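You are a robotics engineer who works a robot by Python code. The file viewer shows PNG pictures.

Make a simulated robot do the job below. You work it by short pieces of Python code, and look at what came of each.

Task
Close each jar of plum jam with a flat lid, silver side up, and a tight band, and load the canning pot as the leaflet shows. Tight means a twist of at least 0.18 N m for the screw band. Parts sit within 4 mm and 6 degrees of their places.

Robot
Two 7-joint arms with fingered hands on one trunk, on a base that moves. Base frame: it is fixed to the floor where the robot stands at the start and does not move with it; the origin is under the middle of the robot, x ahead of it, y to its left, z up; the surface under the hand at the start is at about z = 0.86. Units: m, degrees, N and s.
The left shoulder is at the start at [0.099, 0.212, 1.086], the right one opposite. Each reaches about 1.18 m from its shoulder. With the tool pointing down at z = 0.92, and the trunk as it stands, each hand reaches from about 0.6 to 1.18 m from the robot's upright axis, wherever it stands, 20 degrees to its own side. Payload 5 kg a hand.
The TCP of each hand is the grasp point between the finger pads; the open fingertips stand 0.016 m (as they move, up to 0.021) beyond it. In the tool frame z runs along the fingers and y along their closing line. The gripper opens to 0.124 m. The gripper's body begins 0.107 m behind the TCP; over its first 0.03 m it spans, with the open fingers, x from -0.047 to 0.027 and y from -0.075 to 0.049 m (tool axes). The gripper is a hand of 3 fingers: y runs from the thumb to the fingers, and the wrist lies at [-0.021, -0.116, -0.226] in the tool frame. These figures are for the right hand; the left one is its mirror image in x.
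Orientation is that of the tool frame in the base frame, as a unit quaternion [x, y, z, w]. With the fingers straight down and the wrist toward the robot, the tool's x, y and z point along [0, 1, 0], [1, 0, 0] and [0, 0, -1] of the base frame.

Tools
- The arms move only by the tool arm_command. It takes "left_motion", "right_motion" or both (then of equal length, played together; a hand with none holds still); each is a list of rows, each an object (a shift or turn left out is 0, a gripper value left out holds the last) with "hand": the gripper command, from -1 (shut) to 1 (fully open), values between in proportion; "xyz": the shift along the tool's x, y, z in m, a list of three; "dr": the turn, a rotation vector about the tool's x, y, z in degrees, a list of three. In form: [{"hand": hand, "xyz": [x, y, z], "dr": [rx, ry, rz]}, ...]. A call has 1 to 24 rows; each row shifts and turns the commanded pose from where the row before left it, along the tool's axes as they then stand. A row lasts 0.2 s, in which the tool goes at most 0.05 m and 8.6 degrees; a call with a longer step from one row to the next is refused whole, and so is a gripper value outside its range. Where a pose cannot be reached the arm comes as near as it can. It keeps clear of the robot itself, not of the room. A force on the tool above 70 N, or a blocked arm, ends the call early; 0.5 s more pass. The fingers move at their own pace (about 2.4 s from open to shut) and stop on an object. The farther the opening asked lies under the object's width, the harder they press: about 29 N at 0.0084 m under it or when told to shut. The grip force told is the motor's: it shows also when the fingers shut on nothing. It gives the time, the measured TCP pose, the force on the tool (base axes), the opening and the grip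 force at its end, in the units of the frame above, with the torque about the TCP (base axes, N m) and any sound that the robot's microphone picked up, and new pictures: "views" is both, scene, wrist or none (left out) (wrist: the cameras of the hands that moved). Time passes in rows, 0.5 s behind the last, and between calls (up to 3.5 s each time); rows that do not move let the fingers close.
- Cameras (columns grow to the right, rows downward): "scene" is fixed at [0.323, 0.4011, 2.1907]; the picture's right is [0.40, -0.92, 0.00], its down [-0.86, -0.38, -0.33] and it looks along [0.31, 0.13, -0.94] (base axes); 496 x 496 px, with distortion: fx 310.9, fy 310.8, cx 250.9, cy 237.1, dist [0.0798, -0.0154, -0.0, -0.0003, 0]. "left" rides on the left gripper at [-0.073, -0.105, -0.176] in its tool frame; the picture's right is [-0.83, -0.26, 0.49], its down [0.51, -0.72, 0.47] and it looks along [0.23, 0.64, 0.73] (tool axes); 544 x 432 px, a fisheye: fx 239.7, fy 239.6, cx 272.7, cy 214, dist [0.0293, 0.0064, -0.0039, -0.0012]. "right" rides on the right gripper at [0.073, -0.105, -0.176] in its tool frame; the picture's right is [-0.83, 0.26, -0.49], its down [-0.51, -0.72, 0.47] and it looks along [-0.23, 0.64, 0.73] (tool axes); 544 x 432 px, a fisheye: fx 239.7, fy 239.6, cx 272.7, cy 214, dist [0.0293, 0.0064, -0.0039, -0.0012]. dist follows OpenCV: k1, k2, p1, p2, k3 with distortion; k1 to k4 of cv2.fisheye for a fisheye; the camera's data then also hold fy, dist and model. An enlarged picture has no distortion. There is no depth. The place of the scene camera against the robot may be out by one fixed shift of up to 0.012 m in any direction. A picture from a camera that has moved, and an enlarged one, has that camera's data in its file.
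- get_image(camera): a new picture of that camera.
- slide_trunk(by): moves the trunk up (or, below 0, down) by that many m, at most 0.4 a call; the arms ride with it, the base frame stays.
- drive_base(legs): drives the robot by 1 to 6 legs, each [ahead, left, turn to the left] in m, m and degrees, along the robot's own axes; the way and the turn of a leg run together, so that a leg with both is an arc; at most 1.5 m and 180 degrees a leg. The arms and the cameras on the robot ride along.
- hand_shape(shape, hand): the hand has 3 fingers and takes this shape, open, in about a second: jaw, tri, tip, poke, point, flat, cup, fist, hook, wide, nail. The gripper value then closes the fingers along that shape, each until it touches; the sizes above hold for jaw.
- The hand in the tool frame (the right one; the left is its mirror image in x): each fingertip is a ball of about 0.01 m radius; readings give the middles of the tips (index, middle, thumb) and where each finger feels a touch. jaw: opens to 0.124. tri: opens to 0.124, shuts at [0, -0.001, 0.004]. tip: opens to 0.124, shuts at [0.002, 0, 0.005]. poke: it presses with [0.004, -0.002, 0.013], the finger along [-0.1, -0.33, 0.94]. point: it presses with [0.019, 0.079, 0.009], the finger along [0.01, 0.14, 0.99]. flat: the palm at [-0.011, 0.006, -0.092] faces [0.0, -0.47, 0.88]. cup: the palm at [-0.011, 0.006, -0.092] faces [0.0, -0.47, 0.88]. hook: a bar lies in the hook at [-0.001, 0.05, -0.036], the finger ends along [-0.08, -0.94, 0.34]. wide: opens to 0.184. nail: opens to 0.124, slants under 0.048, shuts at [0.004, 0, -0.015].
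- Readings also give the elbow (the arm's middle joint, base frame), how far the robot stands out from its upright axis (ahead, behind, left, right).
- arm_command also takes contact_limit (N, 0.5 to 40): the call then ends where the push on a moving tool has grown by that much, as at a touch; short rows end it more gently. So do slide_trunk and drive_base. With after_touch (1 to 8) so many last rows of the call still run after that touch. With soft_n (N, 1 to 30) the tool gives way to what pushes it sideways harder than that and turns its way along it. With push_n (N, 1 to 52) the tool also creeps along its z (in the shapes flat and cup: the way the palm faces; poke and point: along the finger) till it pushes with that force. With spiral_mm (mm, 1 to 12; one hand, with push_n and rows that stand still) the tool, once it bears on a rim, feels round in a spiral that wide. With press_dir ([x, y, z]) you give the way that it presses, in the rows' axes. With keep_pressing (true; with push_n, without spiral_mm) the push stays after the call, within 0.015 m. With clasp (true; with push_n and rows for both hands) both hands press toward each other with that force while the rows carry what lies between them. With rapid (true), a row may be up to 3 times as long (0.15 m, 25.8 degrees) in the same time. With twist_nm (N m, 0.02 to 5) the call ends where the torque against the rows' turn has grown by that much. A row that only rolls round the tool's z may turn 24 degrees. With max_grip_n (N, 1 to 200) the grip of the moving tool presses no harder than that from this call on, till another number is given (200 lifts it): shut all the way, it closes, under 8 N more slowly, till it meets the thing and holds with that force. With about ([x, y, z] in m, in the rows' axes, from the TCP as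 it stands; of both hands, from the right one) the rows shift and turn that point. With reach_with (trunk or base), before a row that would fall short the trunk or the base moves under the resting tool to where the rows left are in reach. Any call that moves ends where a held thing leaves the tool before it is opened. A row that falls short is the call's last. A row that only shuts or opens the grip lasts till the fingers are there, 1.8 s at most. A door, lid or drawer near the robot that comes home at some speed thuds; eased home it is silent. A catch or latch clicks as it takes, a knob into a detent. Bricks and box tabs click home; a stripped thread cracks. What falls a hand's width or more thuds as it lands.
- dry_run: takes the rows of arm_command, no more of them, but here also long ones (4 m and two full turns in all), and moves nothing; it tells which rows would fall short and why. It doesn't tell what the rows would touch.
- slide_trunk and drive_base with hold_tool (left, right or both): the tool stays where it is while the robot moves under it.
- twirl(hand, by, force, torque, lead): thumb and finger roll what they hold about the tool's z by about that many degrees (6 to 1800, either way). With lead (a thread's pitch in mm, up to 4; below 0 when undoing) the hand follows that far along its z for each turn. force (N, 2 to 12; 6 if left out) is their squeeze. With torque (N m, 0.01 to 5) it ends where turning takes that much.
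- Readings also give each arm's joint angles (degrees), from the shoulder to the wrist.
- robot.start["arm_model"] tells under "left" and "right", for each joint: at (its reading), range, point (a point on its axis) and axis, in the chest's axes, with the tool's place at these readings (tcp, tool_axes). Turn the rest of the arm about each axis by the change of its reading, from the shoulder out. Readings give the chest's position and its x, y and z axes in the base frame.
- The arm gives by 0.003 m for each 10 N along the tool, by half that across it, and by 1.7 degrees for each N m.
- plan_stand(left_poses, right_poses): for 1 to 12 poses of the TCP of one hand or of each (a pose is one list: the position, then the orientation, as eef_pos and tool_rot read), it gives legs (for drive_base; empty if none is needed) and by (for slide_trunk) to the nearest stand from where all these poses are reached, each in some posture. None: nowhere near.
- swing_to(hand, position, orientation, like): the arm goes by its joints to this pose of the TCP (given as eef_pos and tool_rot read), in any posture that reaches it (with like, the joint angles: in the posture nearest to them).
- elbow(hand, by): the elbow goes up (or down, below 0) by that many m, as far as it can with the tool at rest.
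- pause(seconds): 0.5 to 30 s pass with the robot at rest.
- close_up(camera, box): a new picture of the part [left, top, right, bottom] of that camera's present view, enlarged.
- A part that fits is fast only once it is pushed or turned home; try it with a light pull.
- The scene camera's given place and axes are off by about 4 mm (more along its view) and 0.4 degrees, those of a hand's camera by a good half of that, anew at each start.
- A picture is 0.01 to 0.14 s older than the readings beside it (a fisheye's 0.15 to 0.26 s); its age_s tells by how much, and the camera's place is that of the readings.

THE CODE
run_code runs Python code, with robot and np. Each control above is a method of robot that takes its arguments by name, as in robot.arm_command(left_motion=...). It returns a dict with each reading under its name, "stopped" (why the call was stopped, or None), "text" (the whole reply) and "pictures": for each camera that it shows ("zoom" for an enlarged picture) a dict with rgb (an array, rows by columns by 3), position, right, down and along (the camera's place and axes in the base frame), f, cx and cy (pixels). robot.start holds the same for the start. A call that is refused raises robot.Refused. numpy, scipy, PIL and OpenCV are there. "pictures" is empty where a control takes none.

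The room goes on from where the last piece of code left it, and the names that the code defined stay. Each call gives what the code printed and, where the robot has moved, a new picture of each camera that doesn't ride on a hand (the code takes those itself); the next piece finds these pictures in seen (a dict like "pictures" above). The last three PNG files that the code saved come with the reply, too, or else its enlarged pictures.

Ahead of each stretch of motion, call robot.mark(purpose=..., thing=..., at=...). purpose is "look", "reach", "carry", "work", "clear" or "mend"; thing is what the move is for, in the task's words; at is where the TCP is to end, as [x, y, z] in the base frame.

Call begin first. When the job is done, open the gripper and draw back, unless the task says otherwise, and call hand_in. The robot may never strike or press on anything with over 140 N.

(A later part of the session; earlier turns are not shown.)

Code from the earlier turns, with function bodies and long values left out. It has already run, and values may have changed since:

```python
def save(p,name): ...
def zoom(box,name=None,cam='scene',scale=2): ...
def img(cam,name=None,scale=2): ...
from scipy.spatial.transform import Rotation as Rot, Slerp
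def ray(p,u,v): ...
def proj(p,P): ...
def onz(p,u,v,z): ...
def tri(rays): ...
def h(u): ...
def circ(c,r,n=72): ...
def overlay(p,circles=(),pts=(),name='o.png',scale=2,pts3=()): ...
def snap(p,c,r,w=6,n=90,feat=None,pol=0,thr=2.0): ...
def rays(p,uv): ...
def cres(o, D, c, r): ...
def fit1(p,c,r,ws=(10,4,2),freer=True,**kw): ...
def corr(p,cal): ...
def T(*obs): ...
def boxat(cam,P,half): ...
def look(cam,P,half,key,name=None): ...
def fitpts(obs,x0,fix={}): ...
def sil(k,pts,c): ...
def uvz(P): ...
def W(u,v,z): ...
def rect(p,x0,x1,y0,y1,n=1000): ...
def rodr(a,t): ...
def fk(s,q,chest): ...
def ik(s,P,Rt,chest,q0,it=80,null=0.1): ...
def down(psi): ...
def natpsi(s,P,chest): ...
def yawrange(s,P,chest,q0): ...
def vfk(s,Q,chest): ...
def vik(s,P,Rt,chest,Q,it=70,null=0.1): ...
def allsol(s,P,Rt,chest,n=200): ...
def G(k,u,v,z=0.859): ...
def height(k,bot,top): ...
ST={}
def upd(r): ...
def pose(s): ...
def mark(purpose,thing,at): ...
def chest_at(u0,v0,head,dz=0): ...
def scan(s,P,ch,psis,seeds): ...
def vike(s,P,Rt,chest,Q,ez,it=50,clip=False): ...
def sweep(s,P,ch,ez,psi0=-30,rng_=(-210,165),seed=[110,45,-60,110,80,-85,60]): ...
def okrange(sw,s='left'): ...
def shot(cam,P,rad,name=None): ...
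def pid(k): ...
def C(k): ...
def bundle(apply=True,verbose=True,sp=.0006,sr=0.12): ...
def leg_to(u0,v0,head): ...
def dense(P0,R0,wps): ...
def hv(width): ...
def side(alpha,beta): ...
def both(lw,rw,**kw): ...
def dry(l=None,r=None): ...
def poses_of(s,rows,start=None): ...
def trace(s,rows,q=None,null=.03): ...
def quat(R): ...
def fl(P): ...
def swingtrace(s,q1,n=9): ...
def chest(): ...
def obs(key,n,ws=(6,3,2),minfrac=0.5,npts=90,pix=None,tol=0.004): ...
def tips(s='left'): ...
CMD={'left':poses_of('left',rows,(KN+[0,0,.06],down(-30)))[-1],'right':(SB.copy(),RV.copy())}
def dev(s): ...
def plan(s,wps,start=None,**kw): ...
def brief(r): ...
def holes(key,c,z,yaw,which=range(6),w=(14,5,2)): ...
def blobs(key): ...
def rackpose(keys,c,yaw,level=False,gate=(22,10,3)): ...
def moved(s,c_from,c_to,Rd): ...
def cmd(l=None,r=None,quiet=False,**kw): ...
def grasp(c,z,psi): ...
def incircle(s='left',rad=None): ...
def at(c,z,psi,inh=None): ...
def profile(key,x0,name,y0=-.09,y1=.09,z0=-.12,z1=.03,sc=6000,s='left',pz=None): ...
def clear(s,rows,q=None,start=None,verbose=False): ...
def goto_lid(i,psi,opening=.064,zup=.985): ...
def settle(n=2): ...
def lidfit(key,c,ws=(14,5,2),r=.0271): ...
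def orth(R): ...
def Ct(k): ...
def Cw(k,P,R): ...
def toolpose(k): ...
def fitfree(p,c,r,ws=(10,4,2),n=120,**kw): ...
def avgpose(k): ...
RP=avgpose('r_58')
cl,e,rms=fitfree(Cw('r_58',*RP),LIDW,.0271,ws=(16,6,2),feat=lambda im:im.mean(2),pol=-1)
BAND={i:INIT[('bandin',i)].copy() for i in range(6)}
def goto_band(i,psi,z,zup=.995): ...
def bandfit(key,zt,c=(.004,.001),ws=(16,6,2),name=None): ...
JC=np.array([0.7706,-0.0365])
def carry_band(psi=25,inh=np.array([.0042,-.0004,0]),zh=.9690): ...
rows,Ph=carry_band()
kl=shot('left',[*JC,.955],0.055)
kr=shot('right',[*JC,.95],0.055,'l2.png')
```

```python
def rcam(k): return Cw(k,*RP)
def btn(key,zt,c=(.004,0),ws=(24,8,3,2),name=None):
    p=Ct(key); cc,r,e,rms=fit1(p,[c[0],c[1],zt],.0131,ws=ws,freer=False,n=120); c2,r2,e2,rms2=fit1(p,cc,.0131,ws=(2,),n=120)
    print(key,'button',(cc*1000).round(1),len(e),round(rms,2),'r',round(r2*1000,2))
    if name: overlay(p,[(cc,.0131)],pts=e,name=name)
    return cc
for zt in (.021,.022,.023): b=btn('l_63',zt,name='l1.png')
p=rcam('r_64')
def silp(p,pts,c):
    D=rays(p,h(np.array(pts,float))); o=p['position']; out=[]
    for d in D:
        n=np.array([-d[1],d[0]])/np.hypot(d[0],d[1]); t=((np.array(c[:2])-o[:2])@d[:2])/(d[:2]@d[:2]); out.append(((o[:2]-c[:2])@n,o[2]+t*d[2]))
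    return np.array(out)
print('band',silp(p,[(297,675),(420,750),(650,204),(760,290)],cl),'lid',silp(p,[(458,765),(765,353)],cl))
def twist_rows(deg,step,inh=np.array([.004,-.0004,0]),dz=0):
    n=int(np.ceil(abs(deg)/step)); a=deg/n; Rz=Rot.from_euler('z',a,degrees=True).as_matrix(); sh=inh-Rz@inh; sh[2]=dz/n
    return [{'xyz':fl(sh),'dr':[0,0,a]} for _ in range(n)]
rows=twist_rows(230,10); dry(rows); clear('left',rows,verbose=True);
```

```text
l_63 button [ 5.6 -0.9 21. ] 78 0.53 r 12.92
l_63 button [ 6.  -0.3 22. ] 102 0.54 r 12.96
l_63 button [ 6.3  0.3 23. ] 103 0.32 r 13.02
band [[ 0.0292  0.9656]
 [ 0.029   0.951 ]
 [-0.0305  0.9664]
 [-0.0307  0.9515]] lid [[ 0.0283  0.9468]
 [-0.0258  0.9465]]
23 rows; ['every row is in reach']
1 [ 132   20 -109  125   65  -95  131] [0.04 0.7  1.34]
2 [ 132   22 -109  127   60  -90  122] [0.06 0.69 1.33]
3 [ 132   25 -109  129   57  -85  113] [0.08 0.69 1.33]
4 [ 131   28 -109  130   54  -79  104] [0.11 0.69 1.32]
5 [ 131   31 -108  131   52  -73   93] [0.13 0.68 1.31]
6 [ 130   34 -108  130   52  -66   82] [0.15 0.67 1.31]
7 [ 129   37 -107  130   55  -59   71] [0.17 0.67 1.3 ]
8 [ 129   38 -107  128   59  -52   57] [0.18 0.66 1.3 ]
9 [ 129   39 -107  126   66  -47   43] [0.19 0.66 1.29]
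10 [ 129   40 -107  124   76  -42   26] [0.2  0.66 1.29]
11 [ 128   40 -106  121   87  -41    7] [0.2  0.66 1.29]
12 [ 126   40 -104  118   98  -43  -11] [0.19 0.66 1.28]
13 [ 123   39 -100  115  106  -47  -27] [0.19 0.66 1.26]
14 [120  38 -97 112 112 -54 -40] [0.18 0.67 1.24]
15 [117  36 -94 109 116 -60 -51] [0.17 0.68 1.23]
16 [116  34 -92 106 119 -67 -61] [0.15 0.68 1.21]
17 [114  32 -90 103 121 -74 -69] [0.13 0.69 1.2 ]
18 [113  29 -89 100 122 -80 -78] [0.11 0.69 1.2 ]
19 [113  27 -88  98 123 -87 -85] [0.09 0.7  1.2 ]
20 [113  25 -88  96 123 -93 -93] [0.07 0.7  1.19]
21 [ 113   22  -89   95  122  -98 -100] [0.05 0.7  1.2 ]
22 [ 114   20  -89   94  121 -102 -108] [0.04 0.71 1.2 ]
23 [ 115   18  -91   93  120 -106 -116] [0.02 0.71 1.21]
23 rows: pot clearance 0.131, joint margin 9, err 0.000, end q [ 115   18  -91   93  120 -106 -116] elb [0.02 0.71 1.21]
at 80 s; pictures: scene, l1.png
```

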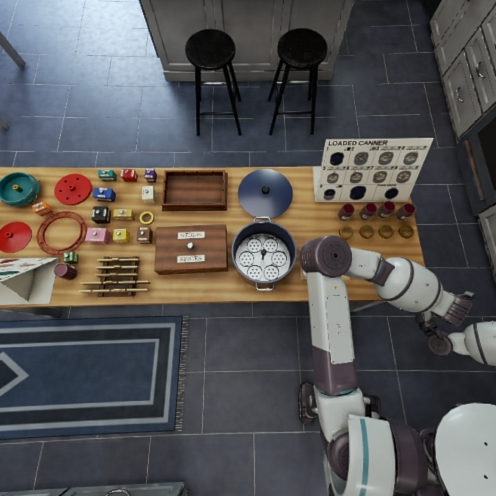

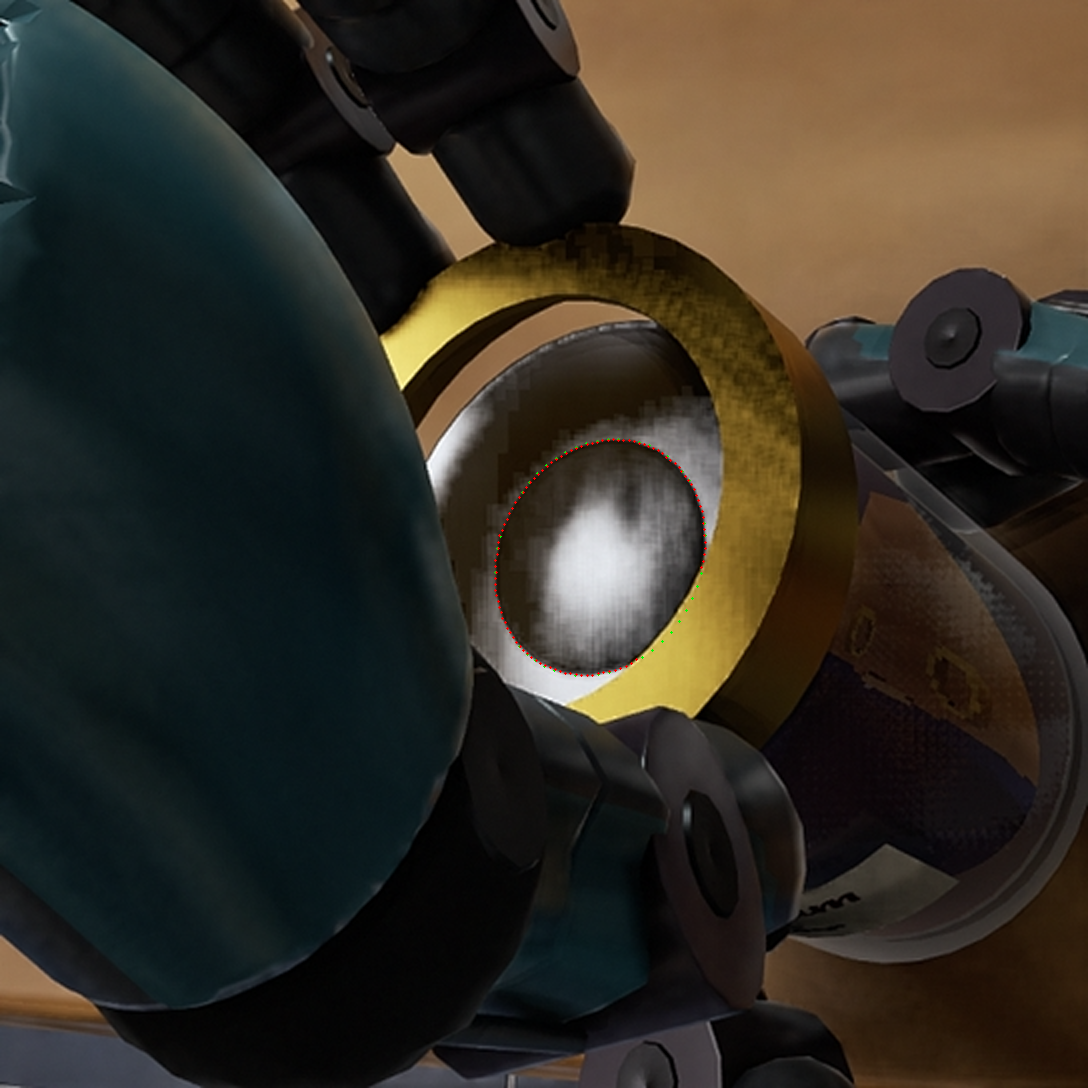

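```python
rows=[{'xyz':[.0019,.0007,.002]}]+[{'xyz':[0,0,.003]}]*6
r=cmd(rows,contact_limit=3); print(ST['left_fingertips'])
r=upd(robot.pause(seconds=.5)); brief(r)
kl=shot('left',[*JC,.95],0.055); cc,c2=bandfit(kl,.0034,name='l1.png'); kr=shot('right',[*JC,.945],0.055,'l2.png'); print(kl,kr)
```

```text
dev left [-1.6 -0.  -0. ] [-0.08 -0.24 -0.26]
t 82.0 stopped: stopped in row 7 (left hand): the force on the tool changed by as much as was asked; the commanded pose now lies on the row's line, as far along as the tool got
  l uvz [-0.3536  0.6893  0.9562] psi 24.7 F [-0.4, -0.6, 0.0] T [0.02, -0.03, 0.01] w 0.0524 g 8.2 q [ 131   17 -109  123   68  -99  140] elb [0.02 0.7  1.33]
  r uvz [-0.35    0.6876  0.8939] psi -29.7 F [-0.3, 0.3, 0.6] T [0.02, -0.08, -0.01] w 0.0485 g 29.2 q [-60 134  34 131 131  67  32] elb [-0.81  0.45  1.21]
   left_touch : [[-0.006, 0.0277, 0.0055], [0.0141, 0.0287, 0.0057], [0.0009, -0.03, 0.0038]]
   right_touch : [[0.0075, 0.0276, 0.0035], [-0.0163, 0.029, 0.0046], [0.0004, -0.0297, 0.0022]]
   left joints allow a turn about the tool's z of : [100.0, -40.0]
   stopped in row 7 (left hand) : the force on the tool changed by as much as was asked; the commanded pose now lies on the row's line, as far along as the tool got
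[[-0.0082, 0.0351, 0.0044], [0.0152, 0.0358, 0.0046], [0.0002, -0.0381, 0.0043]]
t 82.5 stopped: None
  l uvz [-0.3536  0.6883  0.9559] psi 24.7 F [0.8, -1.5, 0.0] T [0.02, -0.01, 0.01] w 0.0516 g 7.2 q [ 131   18 -109  123   68  -99  140] elb [0.02 0.7  1.33]
  r uvz [-0.3497  0.6876  0.894 ] psi -29.7 F [-1.3, 0.4, 0.7] T [-0.05, -0.06, 0.03] w 0.0484 g 29.2 q [-60 134  34 131 131  67  32] elb [-0.81  0.45  1.21]
   left_mean force : [0.52, -1.33, 0.57]
   left_touch : [[-0.0065, 0.0279, 0.0058], [0.0142, 0.0283, 0.0054], [0.0003, -0.0303, 0.0039]]
   right_mean force : [-0.51, 0.62, 0.84]
   right_touch : [[0.0083, 0.0278, 0.004], [-0.0157, 0.0289, 0.0028], [-0.0004, -0.0285, 0.0017]]
l_65 band inner [ 3.8 -0.6  3.4] 76 0.3 outer [ 4.  -0.6  3.4] 58 0.37
l_65 r_66
at 83 s; pictures: scene, l1.png, l2.png
```

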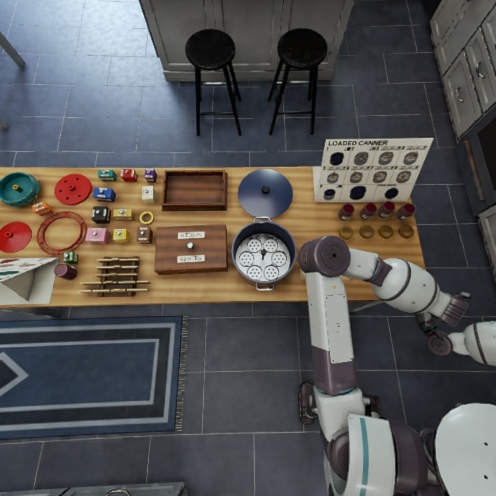

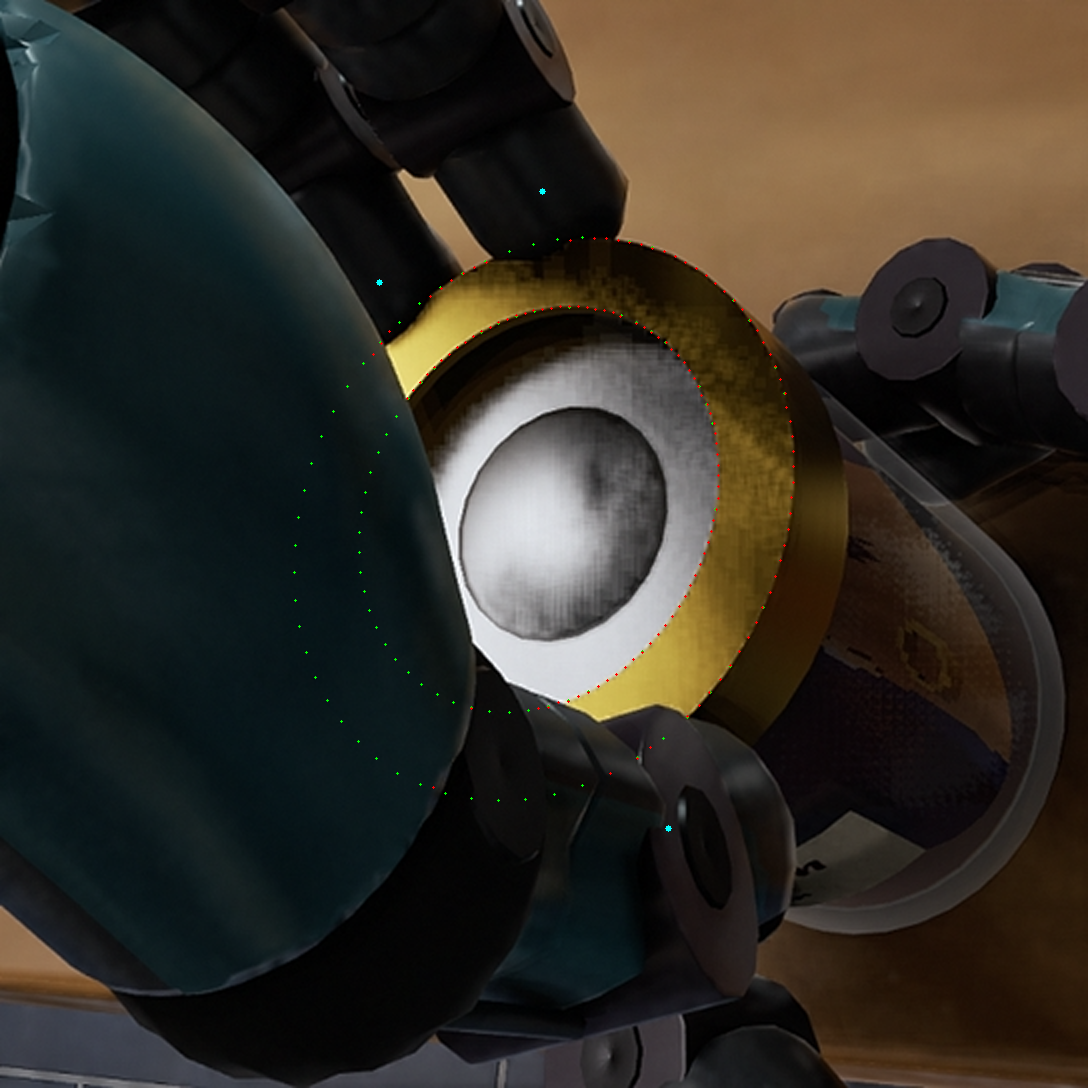

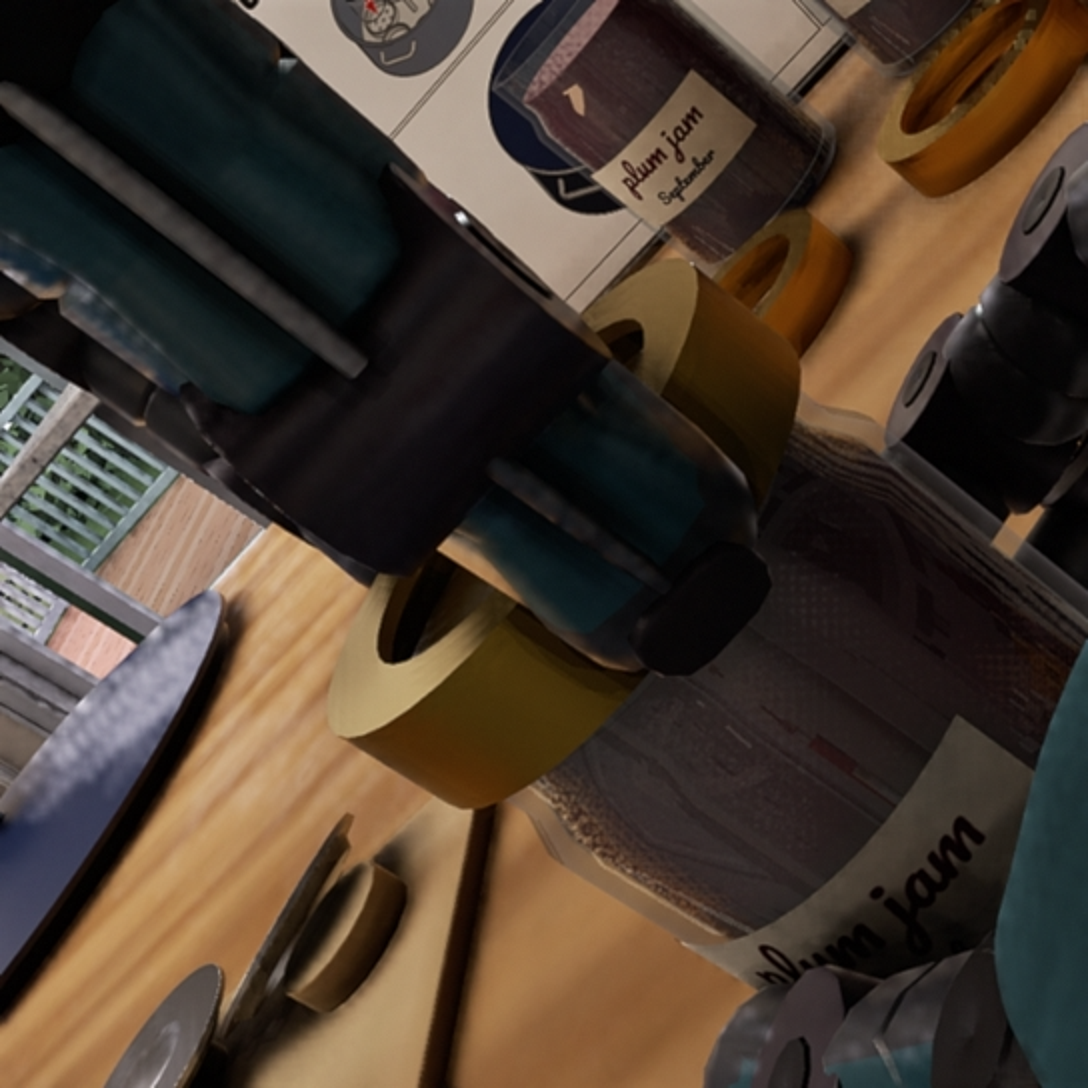

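```python
mark('work','screw band',CMD['left'][0])
rows=twist_rows(230,10); rows[0]['hand']=hv(.047)
z0=pose('left')[0][2]
r=cmd(rows,push_n=3,twist_nm=.25); print('dz',pose('left')[0][2]-z0,ST['left_fingertips'])
kl=shot('left',[*JC,.95],0.055); cc,c2=bandfit(kl,.0034,name='l1.png'); kr=shot('right',[*JC,.945],0.055,'l2.png'); print(kl,kr)
```

```text
dev left [ 0.2 -0.4 -3.7] [-0.08 -0.21  0.05]
t 87.7 stopped: None
  l uvz [-0.3445  0.6882  0.9525] psi 155.1 F [1.6, 0.9, 3.2] T [0.0, -0.02, 0.02] w 0.0517 g 15.8 q [ 117   18  -95   94  121 -103 -118] elb [0.02 0.71 1.22]
  r uvz [-0.35    0.6876  0.8938] psi -29.9 F [-0.1, 1.0, 0.7] T [0.01, 0.07, -0.06] w 0.0486 g 29.1 q [-60 134  34 131 131  67  32] elb [-0.81  0.45  1.21]
   left_touch : [[-0.0048, 0.0283, 0.0042], [0.0152, 0.0289, 0.0048], [0.0021, -0.0294, 0.0038]]
   right_touch : [[0.0092, 0.0278, 0.0042], [-0.0148, 0.0284, 0.0033], [-0.0005, -0.0288, 0.0018]]
   left joints allow a turn about the tool's z of : [70.0, -270.0]
dz -0.0033999999999999586 [[-0.0066, 0.0347, 0.0053], [0.0149, 0.0353, 0.005], [0.0003, -0.0371, 0.0043]]
l_67 band inner [5.7 0.2 3.4] 63 0.47 outer [5.8 0.4 3.4] 59 0.4
l_67 r_68
at 88 s; pictures: scene, l1.png, l2.png
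```

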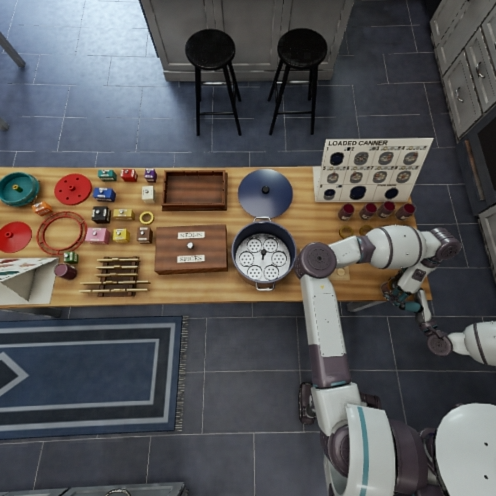

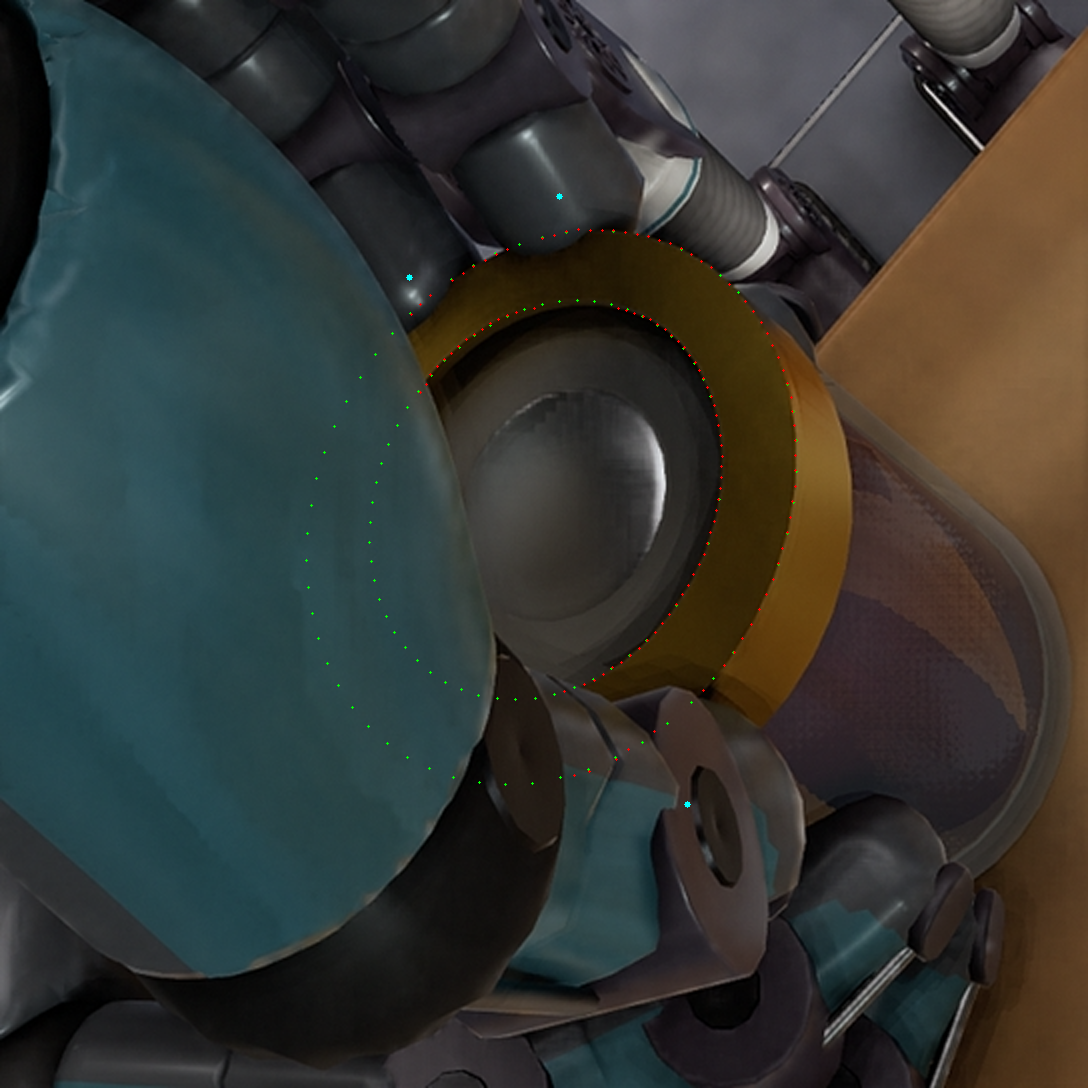

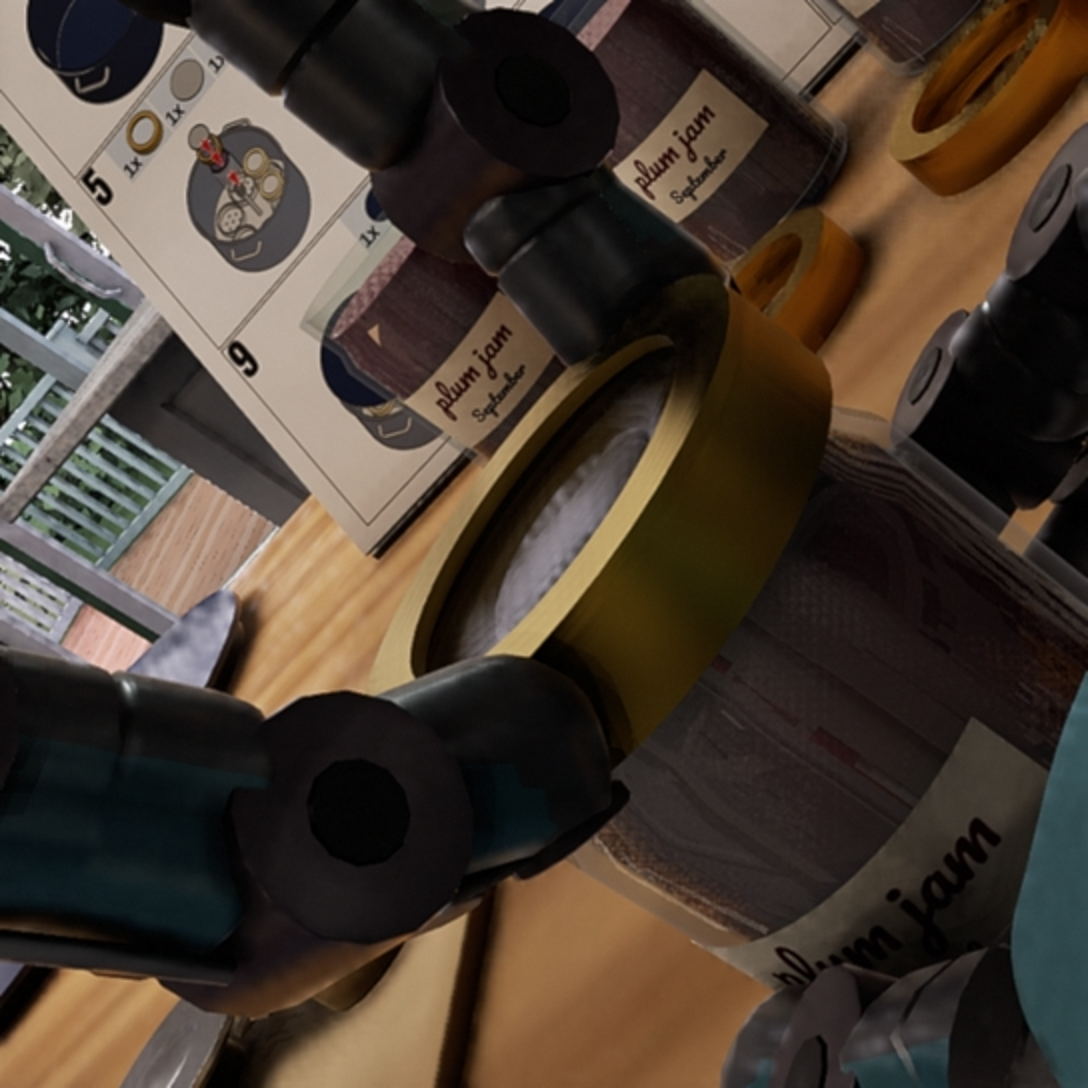

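```python
print('before',silp(rcam('r_66'),[(333,722),(460,806),(680,258),(795,350)],cl))
print('after',silp(rcam('r_68'),[(712,276),(828,370)],cl))
for k,z in (('r_66',.953),('r_68',.951)):
    c_,e,rms=fitfree(rcam(k),[*cl[:2],z],.0305,ws=(16,6,2)); print(k,c_,len(e),rms); overlay(rcam(k),[(c_,.0305),(c_,.022)],pts=e,name=k+'.png')
```

```text
before [[ 0.0304  0.954 ]
 [ 0.0308  0.9382]
 [-0.0284  0.954 ]
 [-0.0285  0.9378]]
after [[-0.028   0.9515]
 [-0.0279  0.9349]]
r_66 [ 0.7706 -0.0342  0.9521] 81 0.40068404332763047
r_68 [ 0.7662 -0.0382  0.9512] 72 0.7587103842833117
at 88 s; pictures: r_66.png, r_68.png
```

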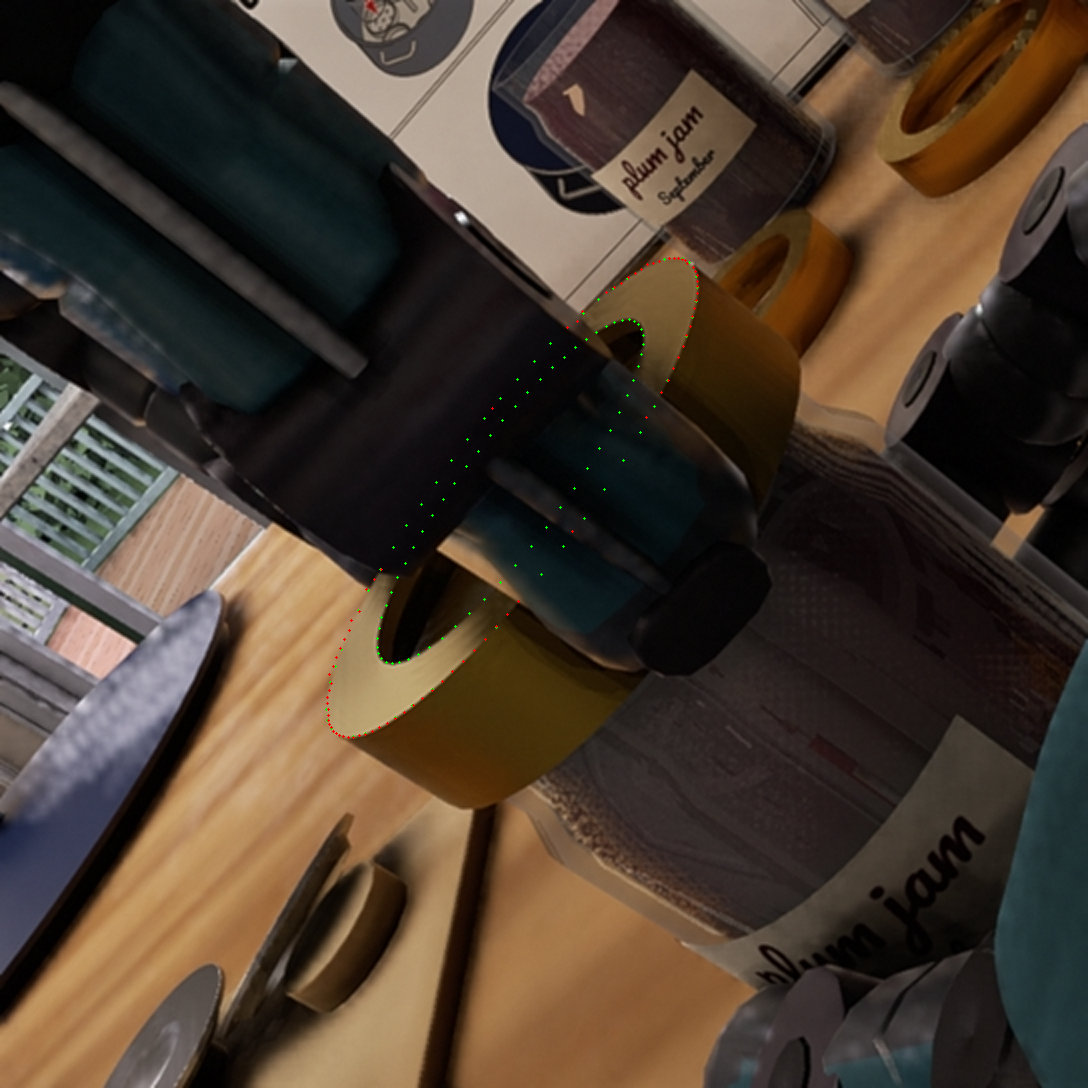

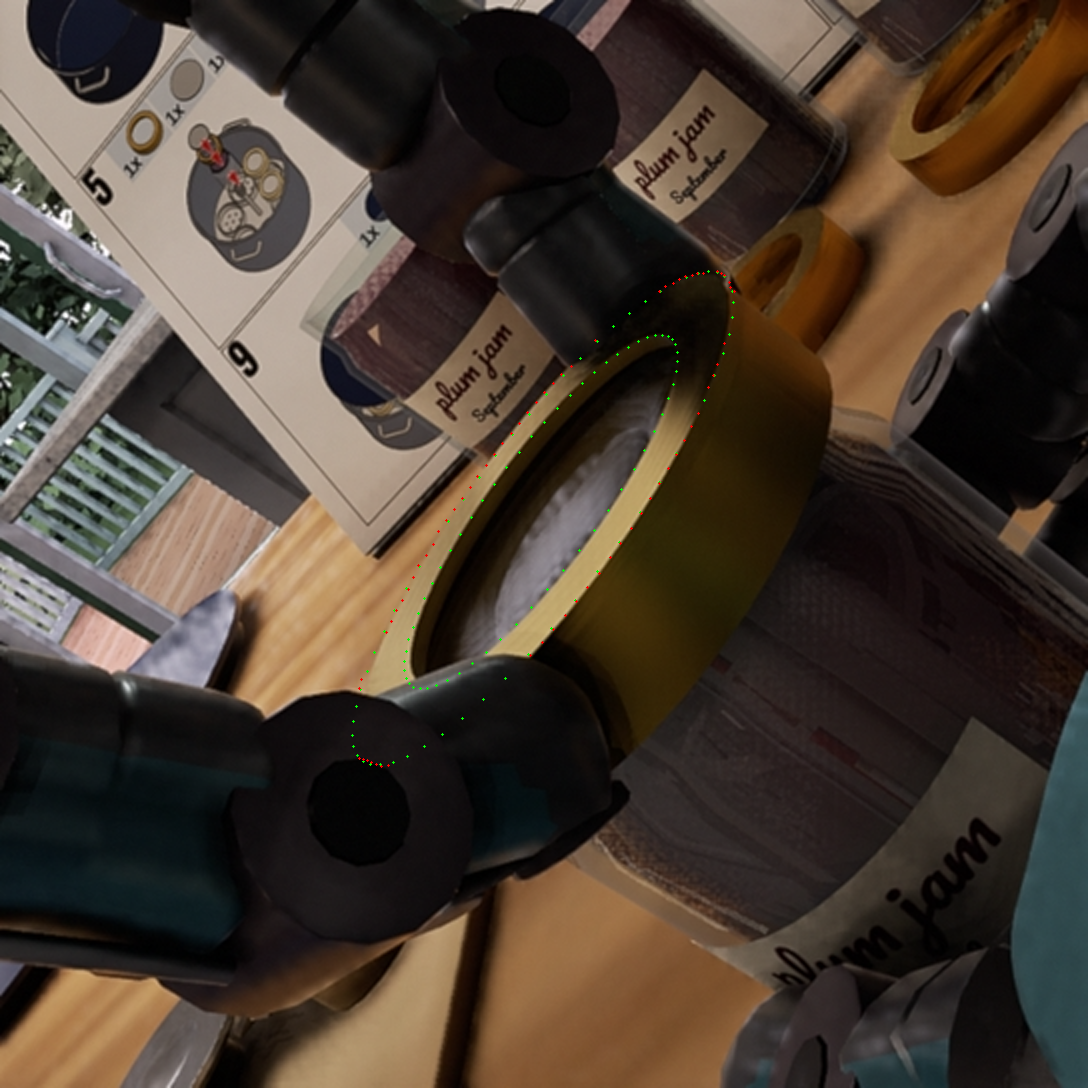

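```python
AB=np.array([.004,0,0])
def track(s,seq,res):
    if not res['stopped']: CMD[s]=seq[-1]; return
    P,R=pose(s); best=None
    for (a,Ra),(b,Rb) in zip(seq[:-1],seq[1:]):
        rv=Rot.from_matrix(Ra.T@Rb).as_rotvec()
        for t in np.linspace(0,1,61):
            p=a+(b-a)*t; Rr=Ra@Rot.from_rotvec(rv*t).as_matrix(); e=np.linalg.norm((p-P)[:2])**2+(0.1*Rot.from_matrix(Rr.T@R).magnitude())**2
            if best is None or e<best[0]: best=(e,p,Rr)
    CMD[s]=best[1:]
def roll(rows,quiet=False,**kw):
    """rows act on the band's axis"""
    res=upd(robot.arm_command(left_motion=rows,about=fl(AB),**kw)); P,R=CMD['left']
    seq=[(P,R)]+[(p-r@AB,r) for p,r in poses_of('left',rows,(P+R@AB,R))]; track('left',seq,res)
    if 'push_n' in kw: CMD['left']=(np.r_[CMD['left'][0][:2],pose('left')[0][2]-.0003*max(0,ST['left_wrist_force'][2])],CMD['left'][1])
    if not quiet: print(' dev',*dev('left')); brief(res)
    return res
def ramp(deg,step):
    n=int(np.ceil(abs(deg)/step))+1; w=np.ones(n); w[0]=w[-1]=.5
    return [{'dr':[0,0,float(deg*x/w.sum())]} for x in w]
CMD['left']=(np.r_[CMD['left'][0][:2],pose('left')[0][2]-.001],CMD['left'][1])
mark('work','screw band',CMD['left'][0]-[0,0,.003])
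rows=[{'hand':hv(.074)}]+ramp(-235,20)+[{'xyz':[0,0,.003]},{}]
r=roll(rows)
kl=shot('left',[*JC,.95],0.055); P,R=pose('left'); cc,c2=bandfit(kl,P[2]-.9505,name='l1.png'); kr=shot('right',[*JC,.945],0.055,'l2.png'); print(kl,kr)
```

```text
dev [-0.2  0.6 -2.1] [ 0.   -0.    0.06]
t 92.5 stopped: None
  l uvz [-0.352   0.6894  0.9464] psi 30.1 F [-0.7, -0.1, 0.3] T [-0.02, 0.0, 0.03] w 0.0716 g 0.1 q [ 126   17 -106  121   68 -104  142] elb [0.02 0.71 1.29]
  r uvz [-0.3501  0.6881  0.8935] psi -29.6 F [1.3, 0.0, 0.5] T [0.05, 0.04, -0.01] w 0.0484 g 29.3 q [-60 134  34 130 130  67  32] elb [-0.81  0.45  1.22]
   right_touch : [[0.0074, 0.0291, 0.0039], [-0.0145, 0.0304, 0.0028], [0.0, -0.0279, 0.0019]]
   left joints allow a turn about the tool's z of : [110.0, -30.0]
l_69 band inner [ 2.3 -2.9 -4.1] 64 0.46 outer [ 2.6 -2.9 -4.1] 47 0.49
l_69 r_70
at 93 s; pictures: scene, l1.png, l2.png
```

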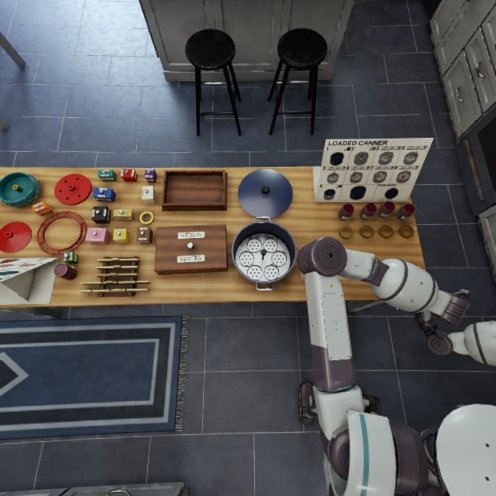

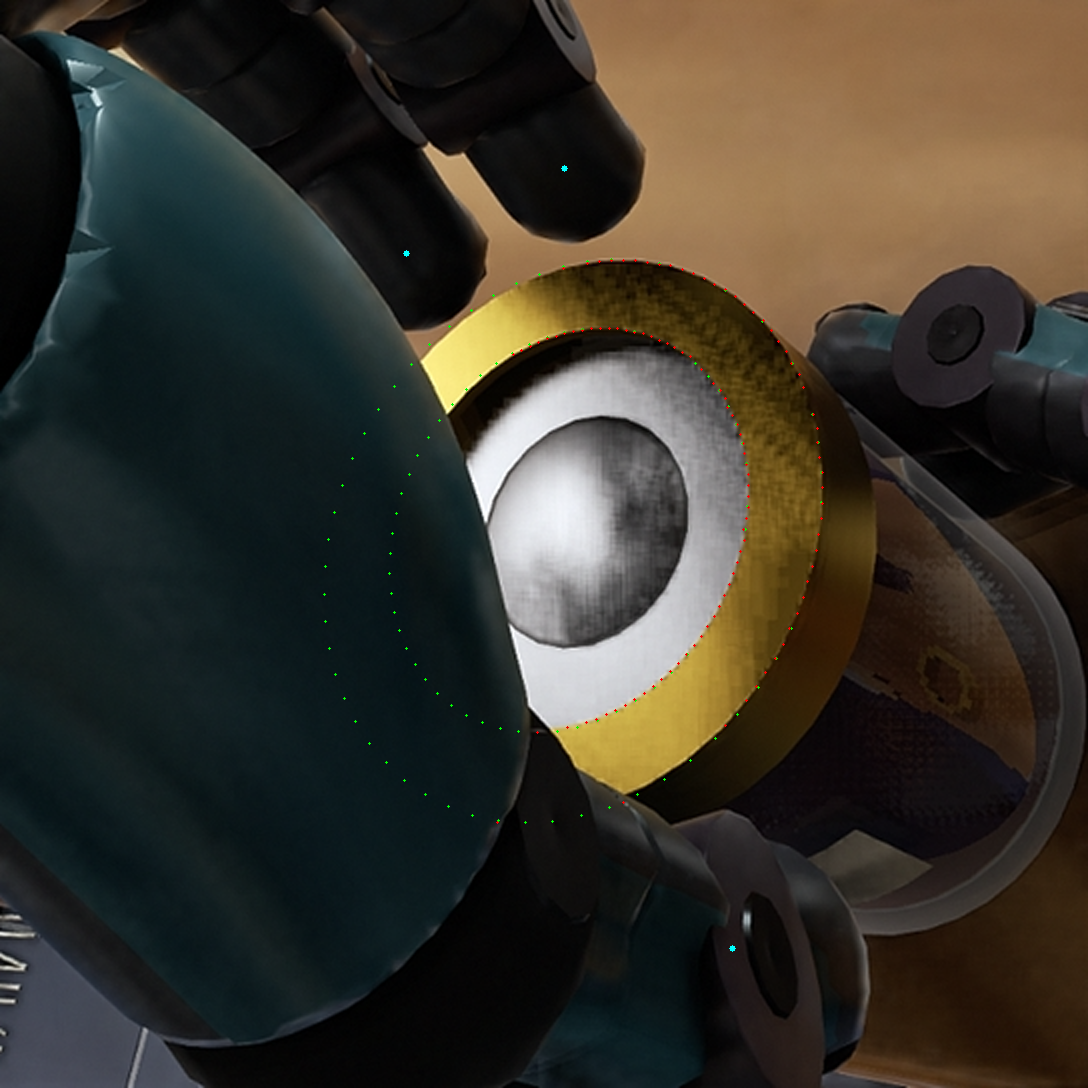

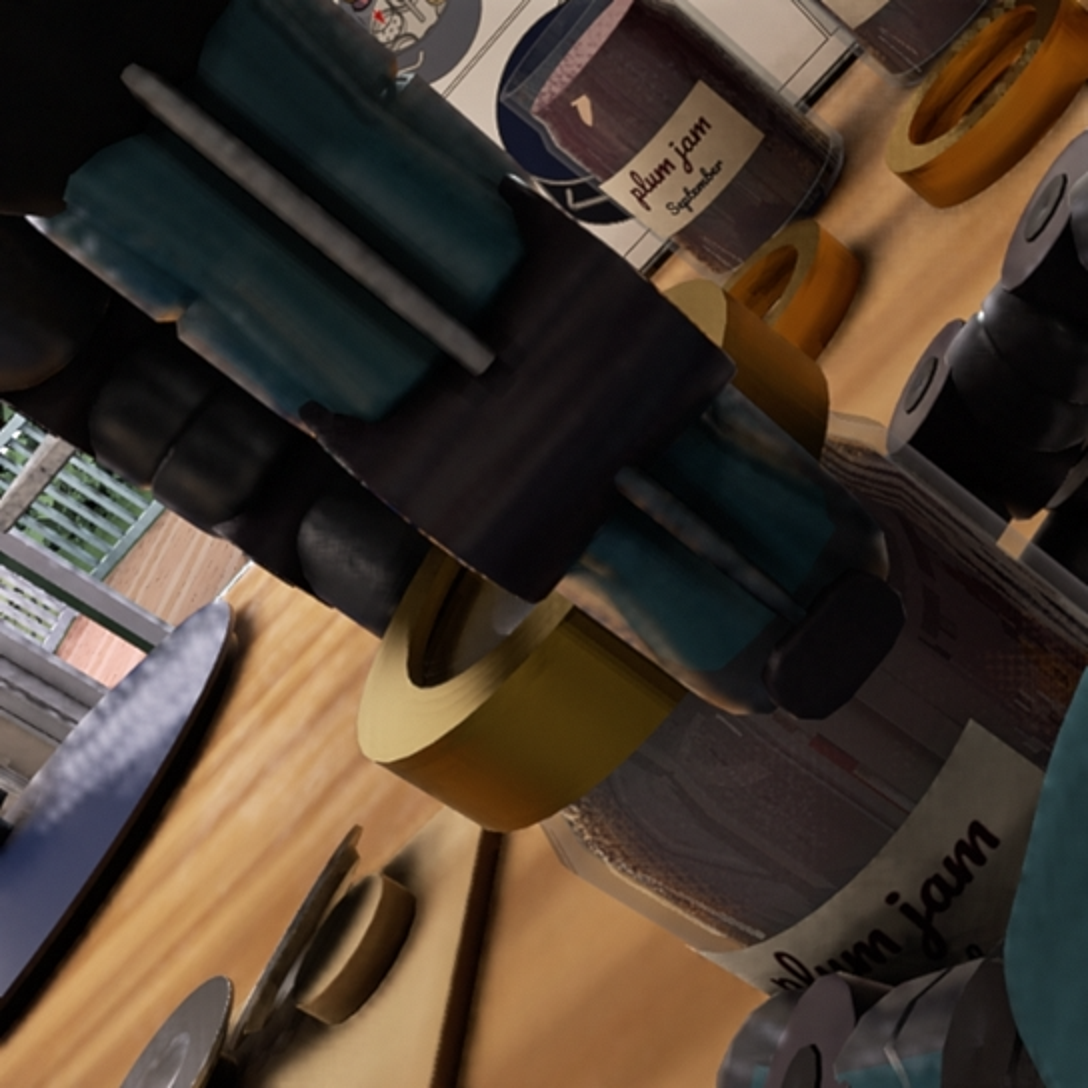

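```python
import inspect
img('scene','s.png'); img('left','l.png'); img('right','r.png')
```

```text
at 93 s; pictures: s.png, l.png, r.png
```

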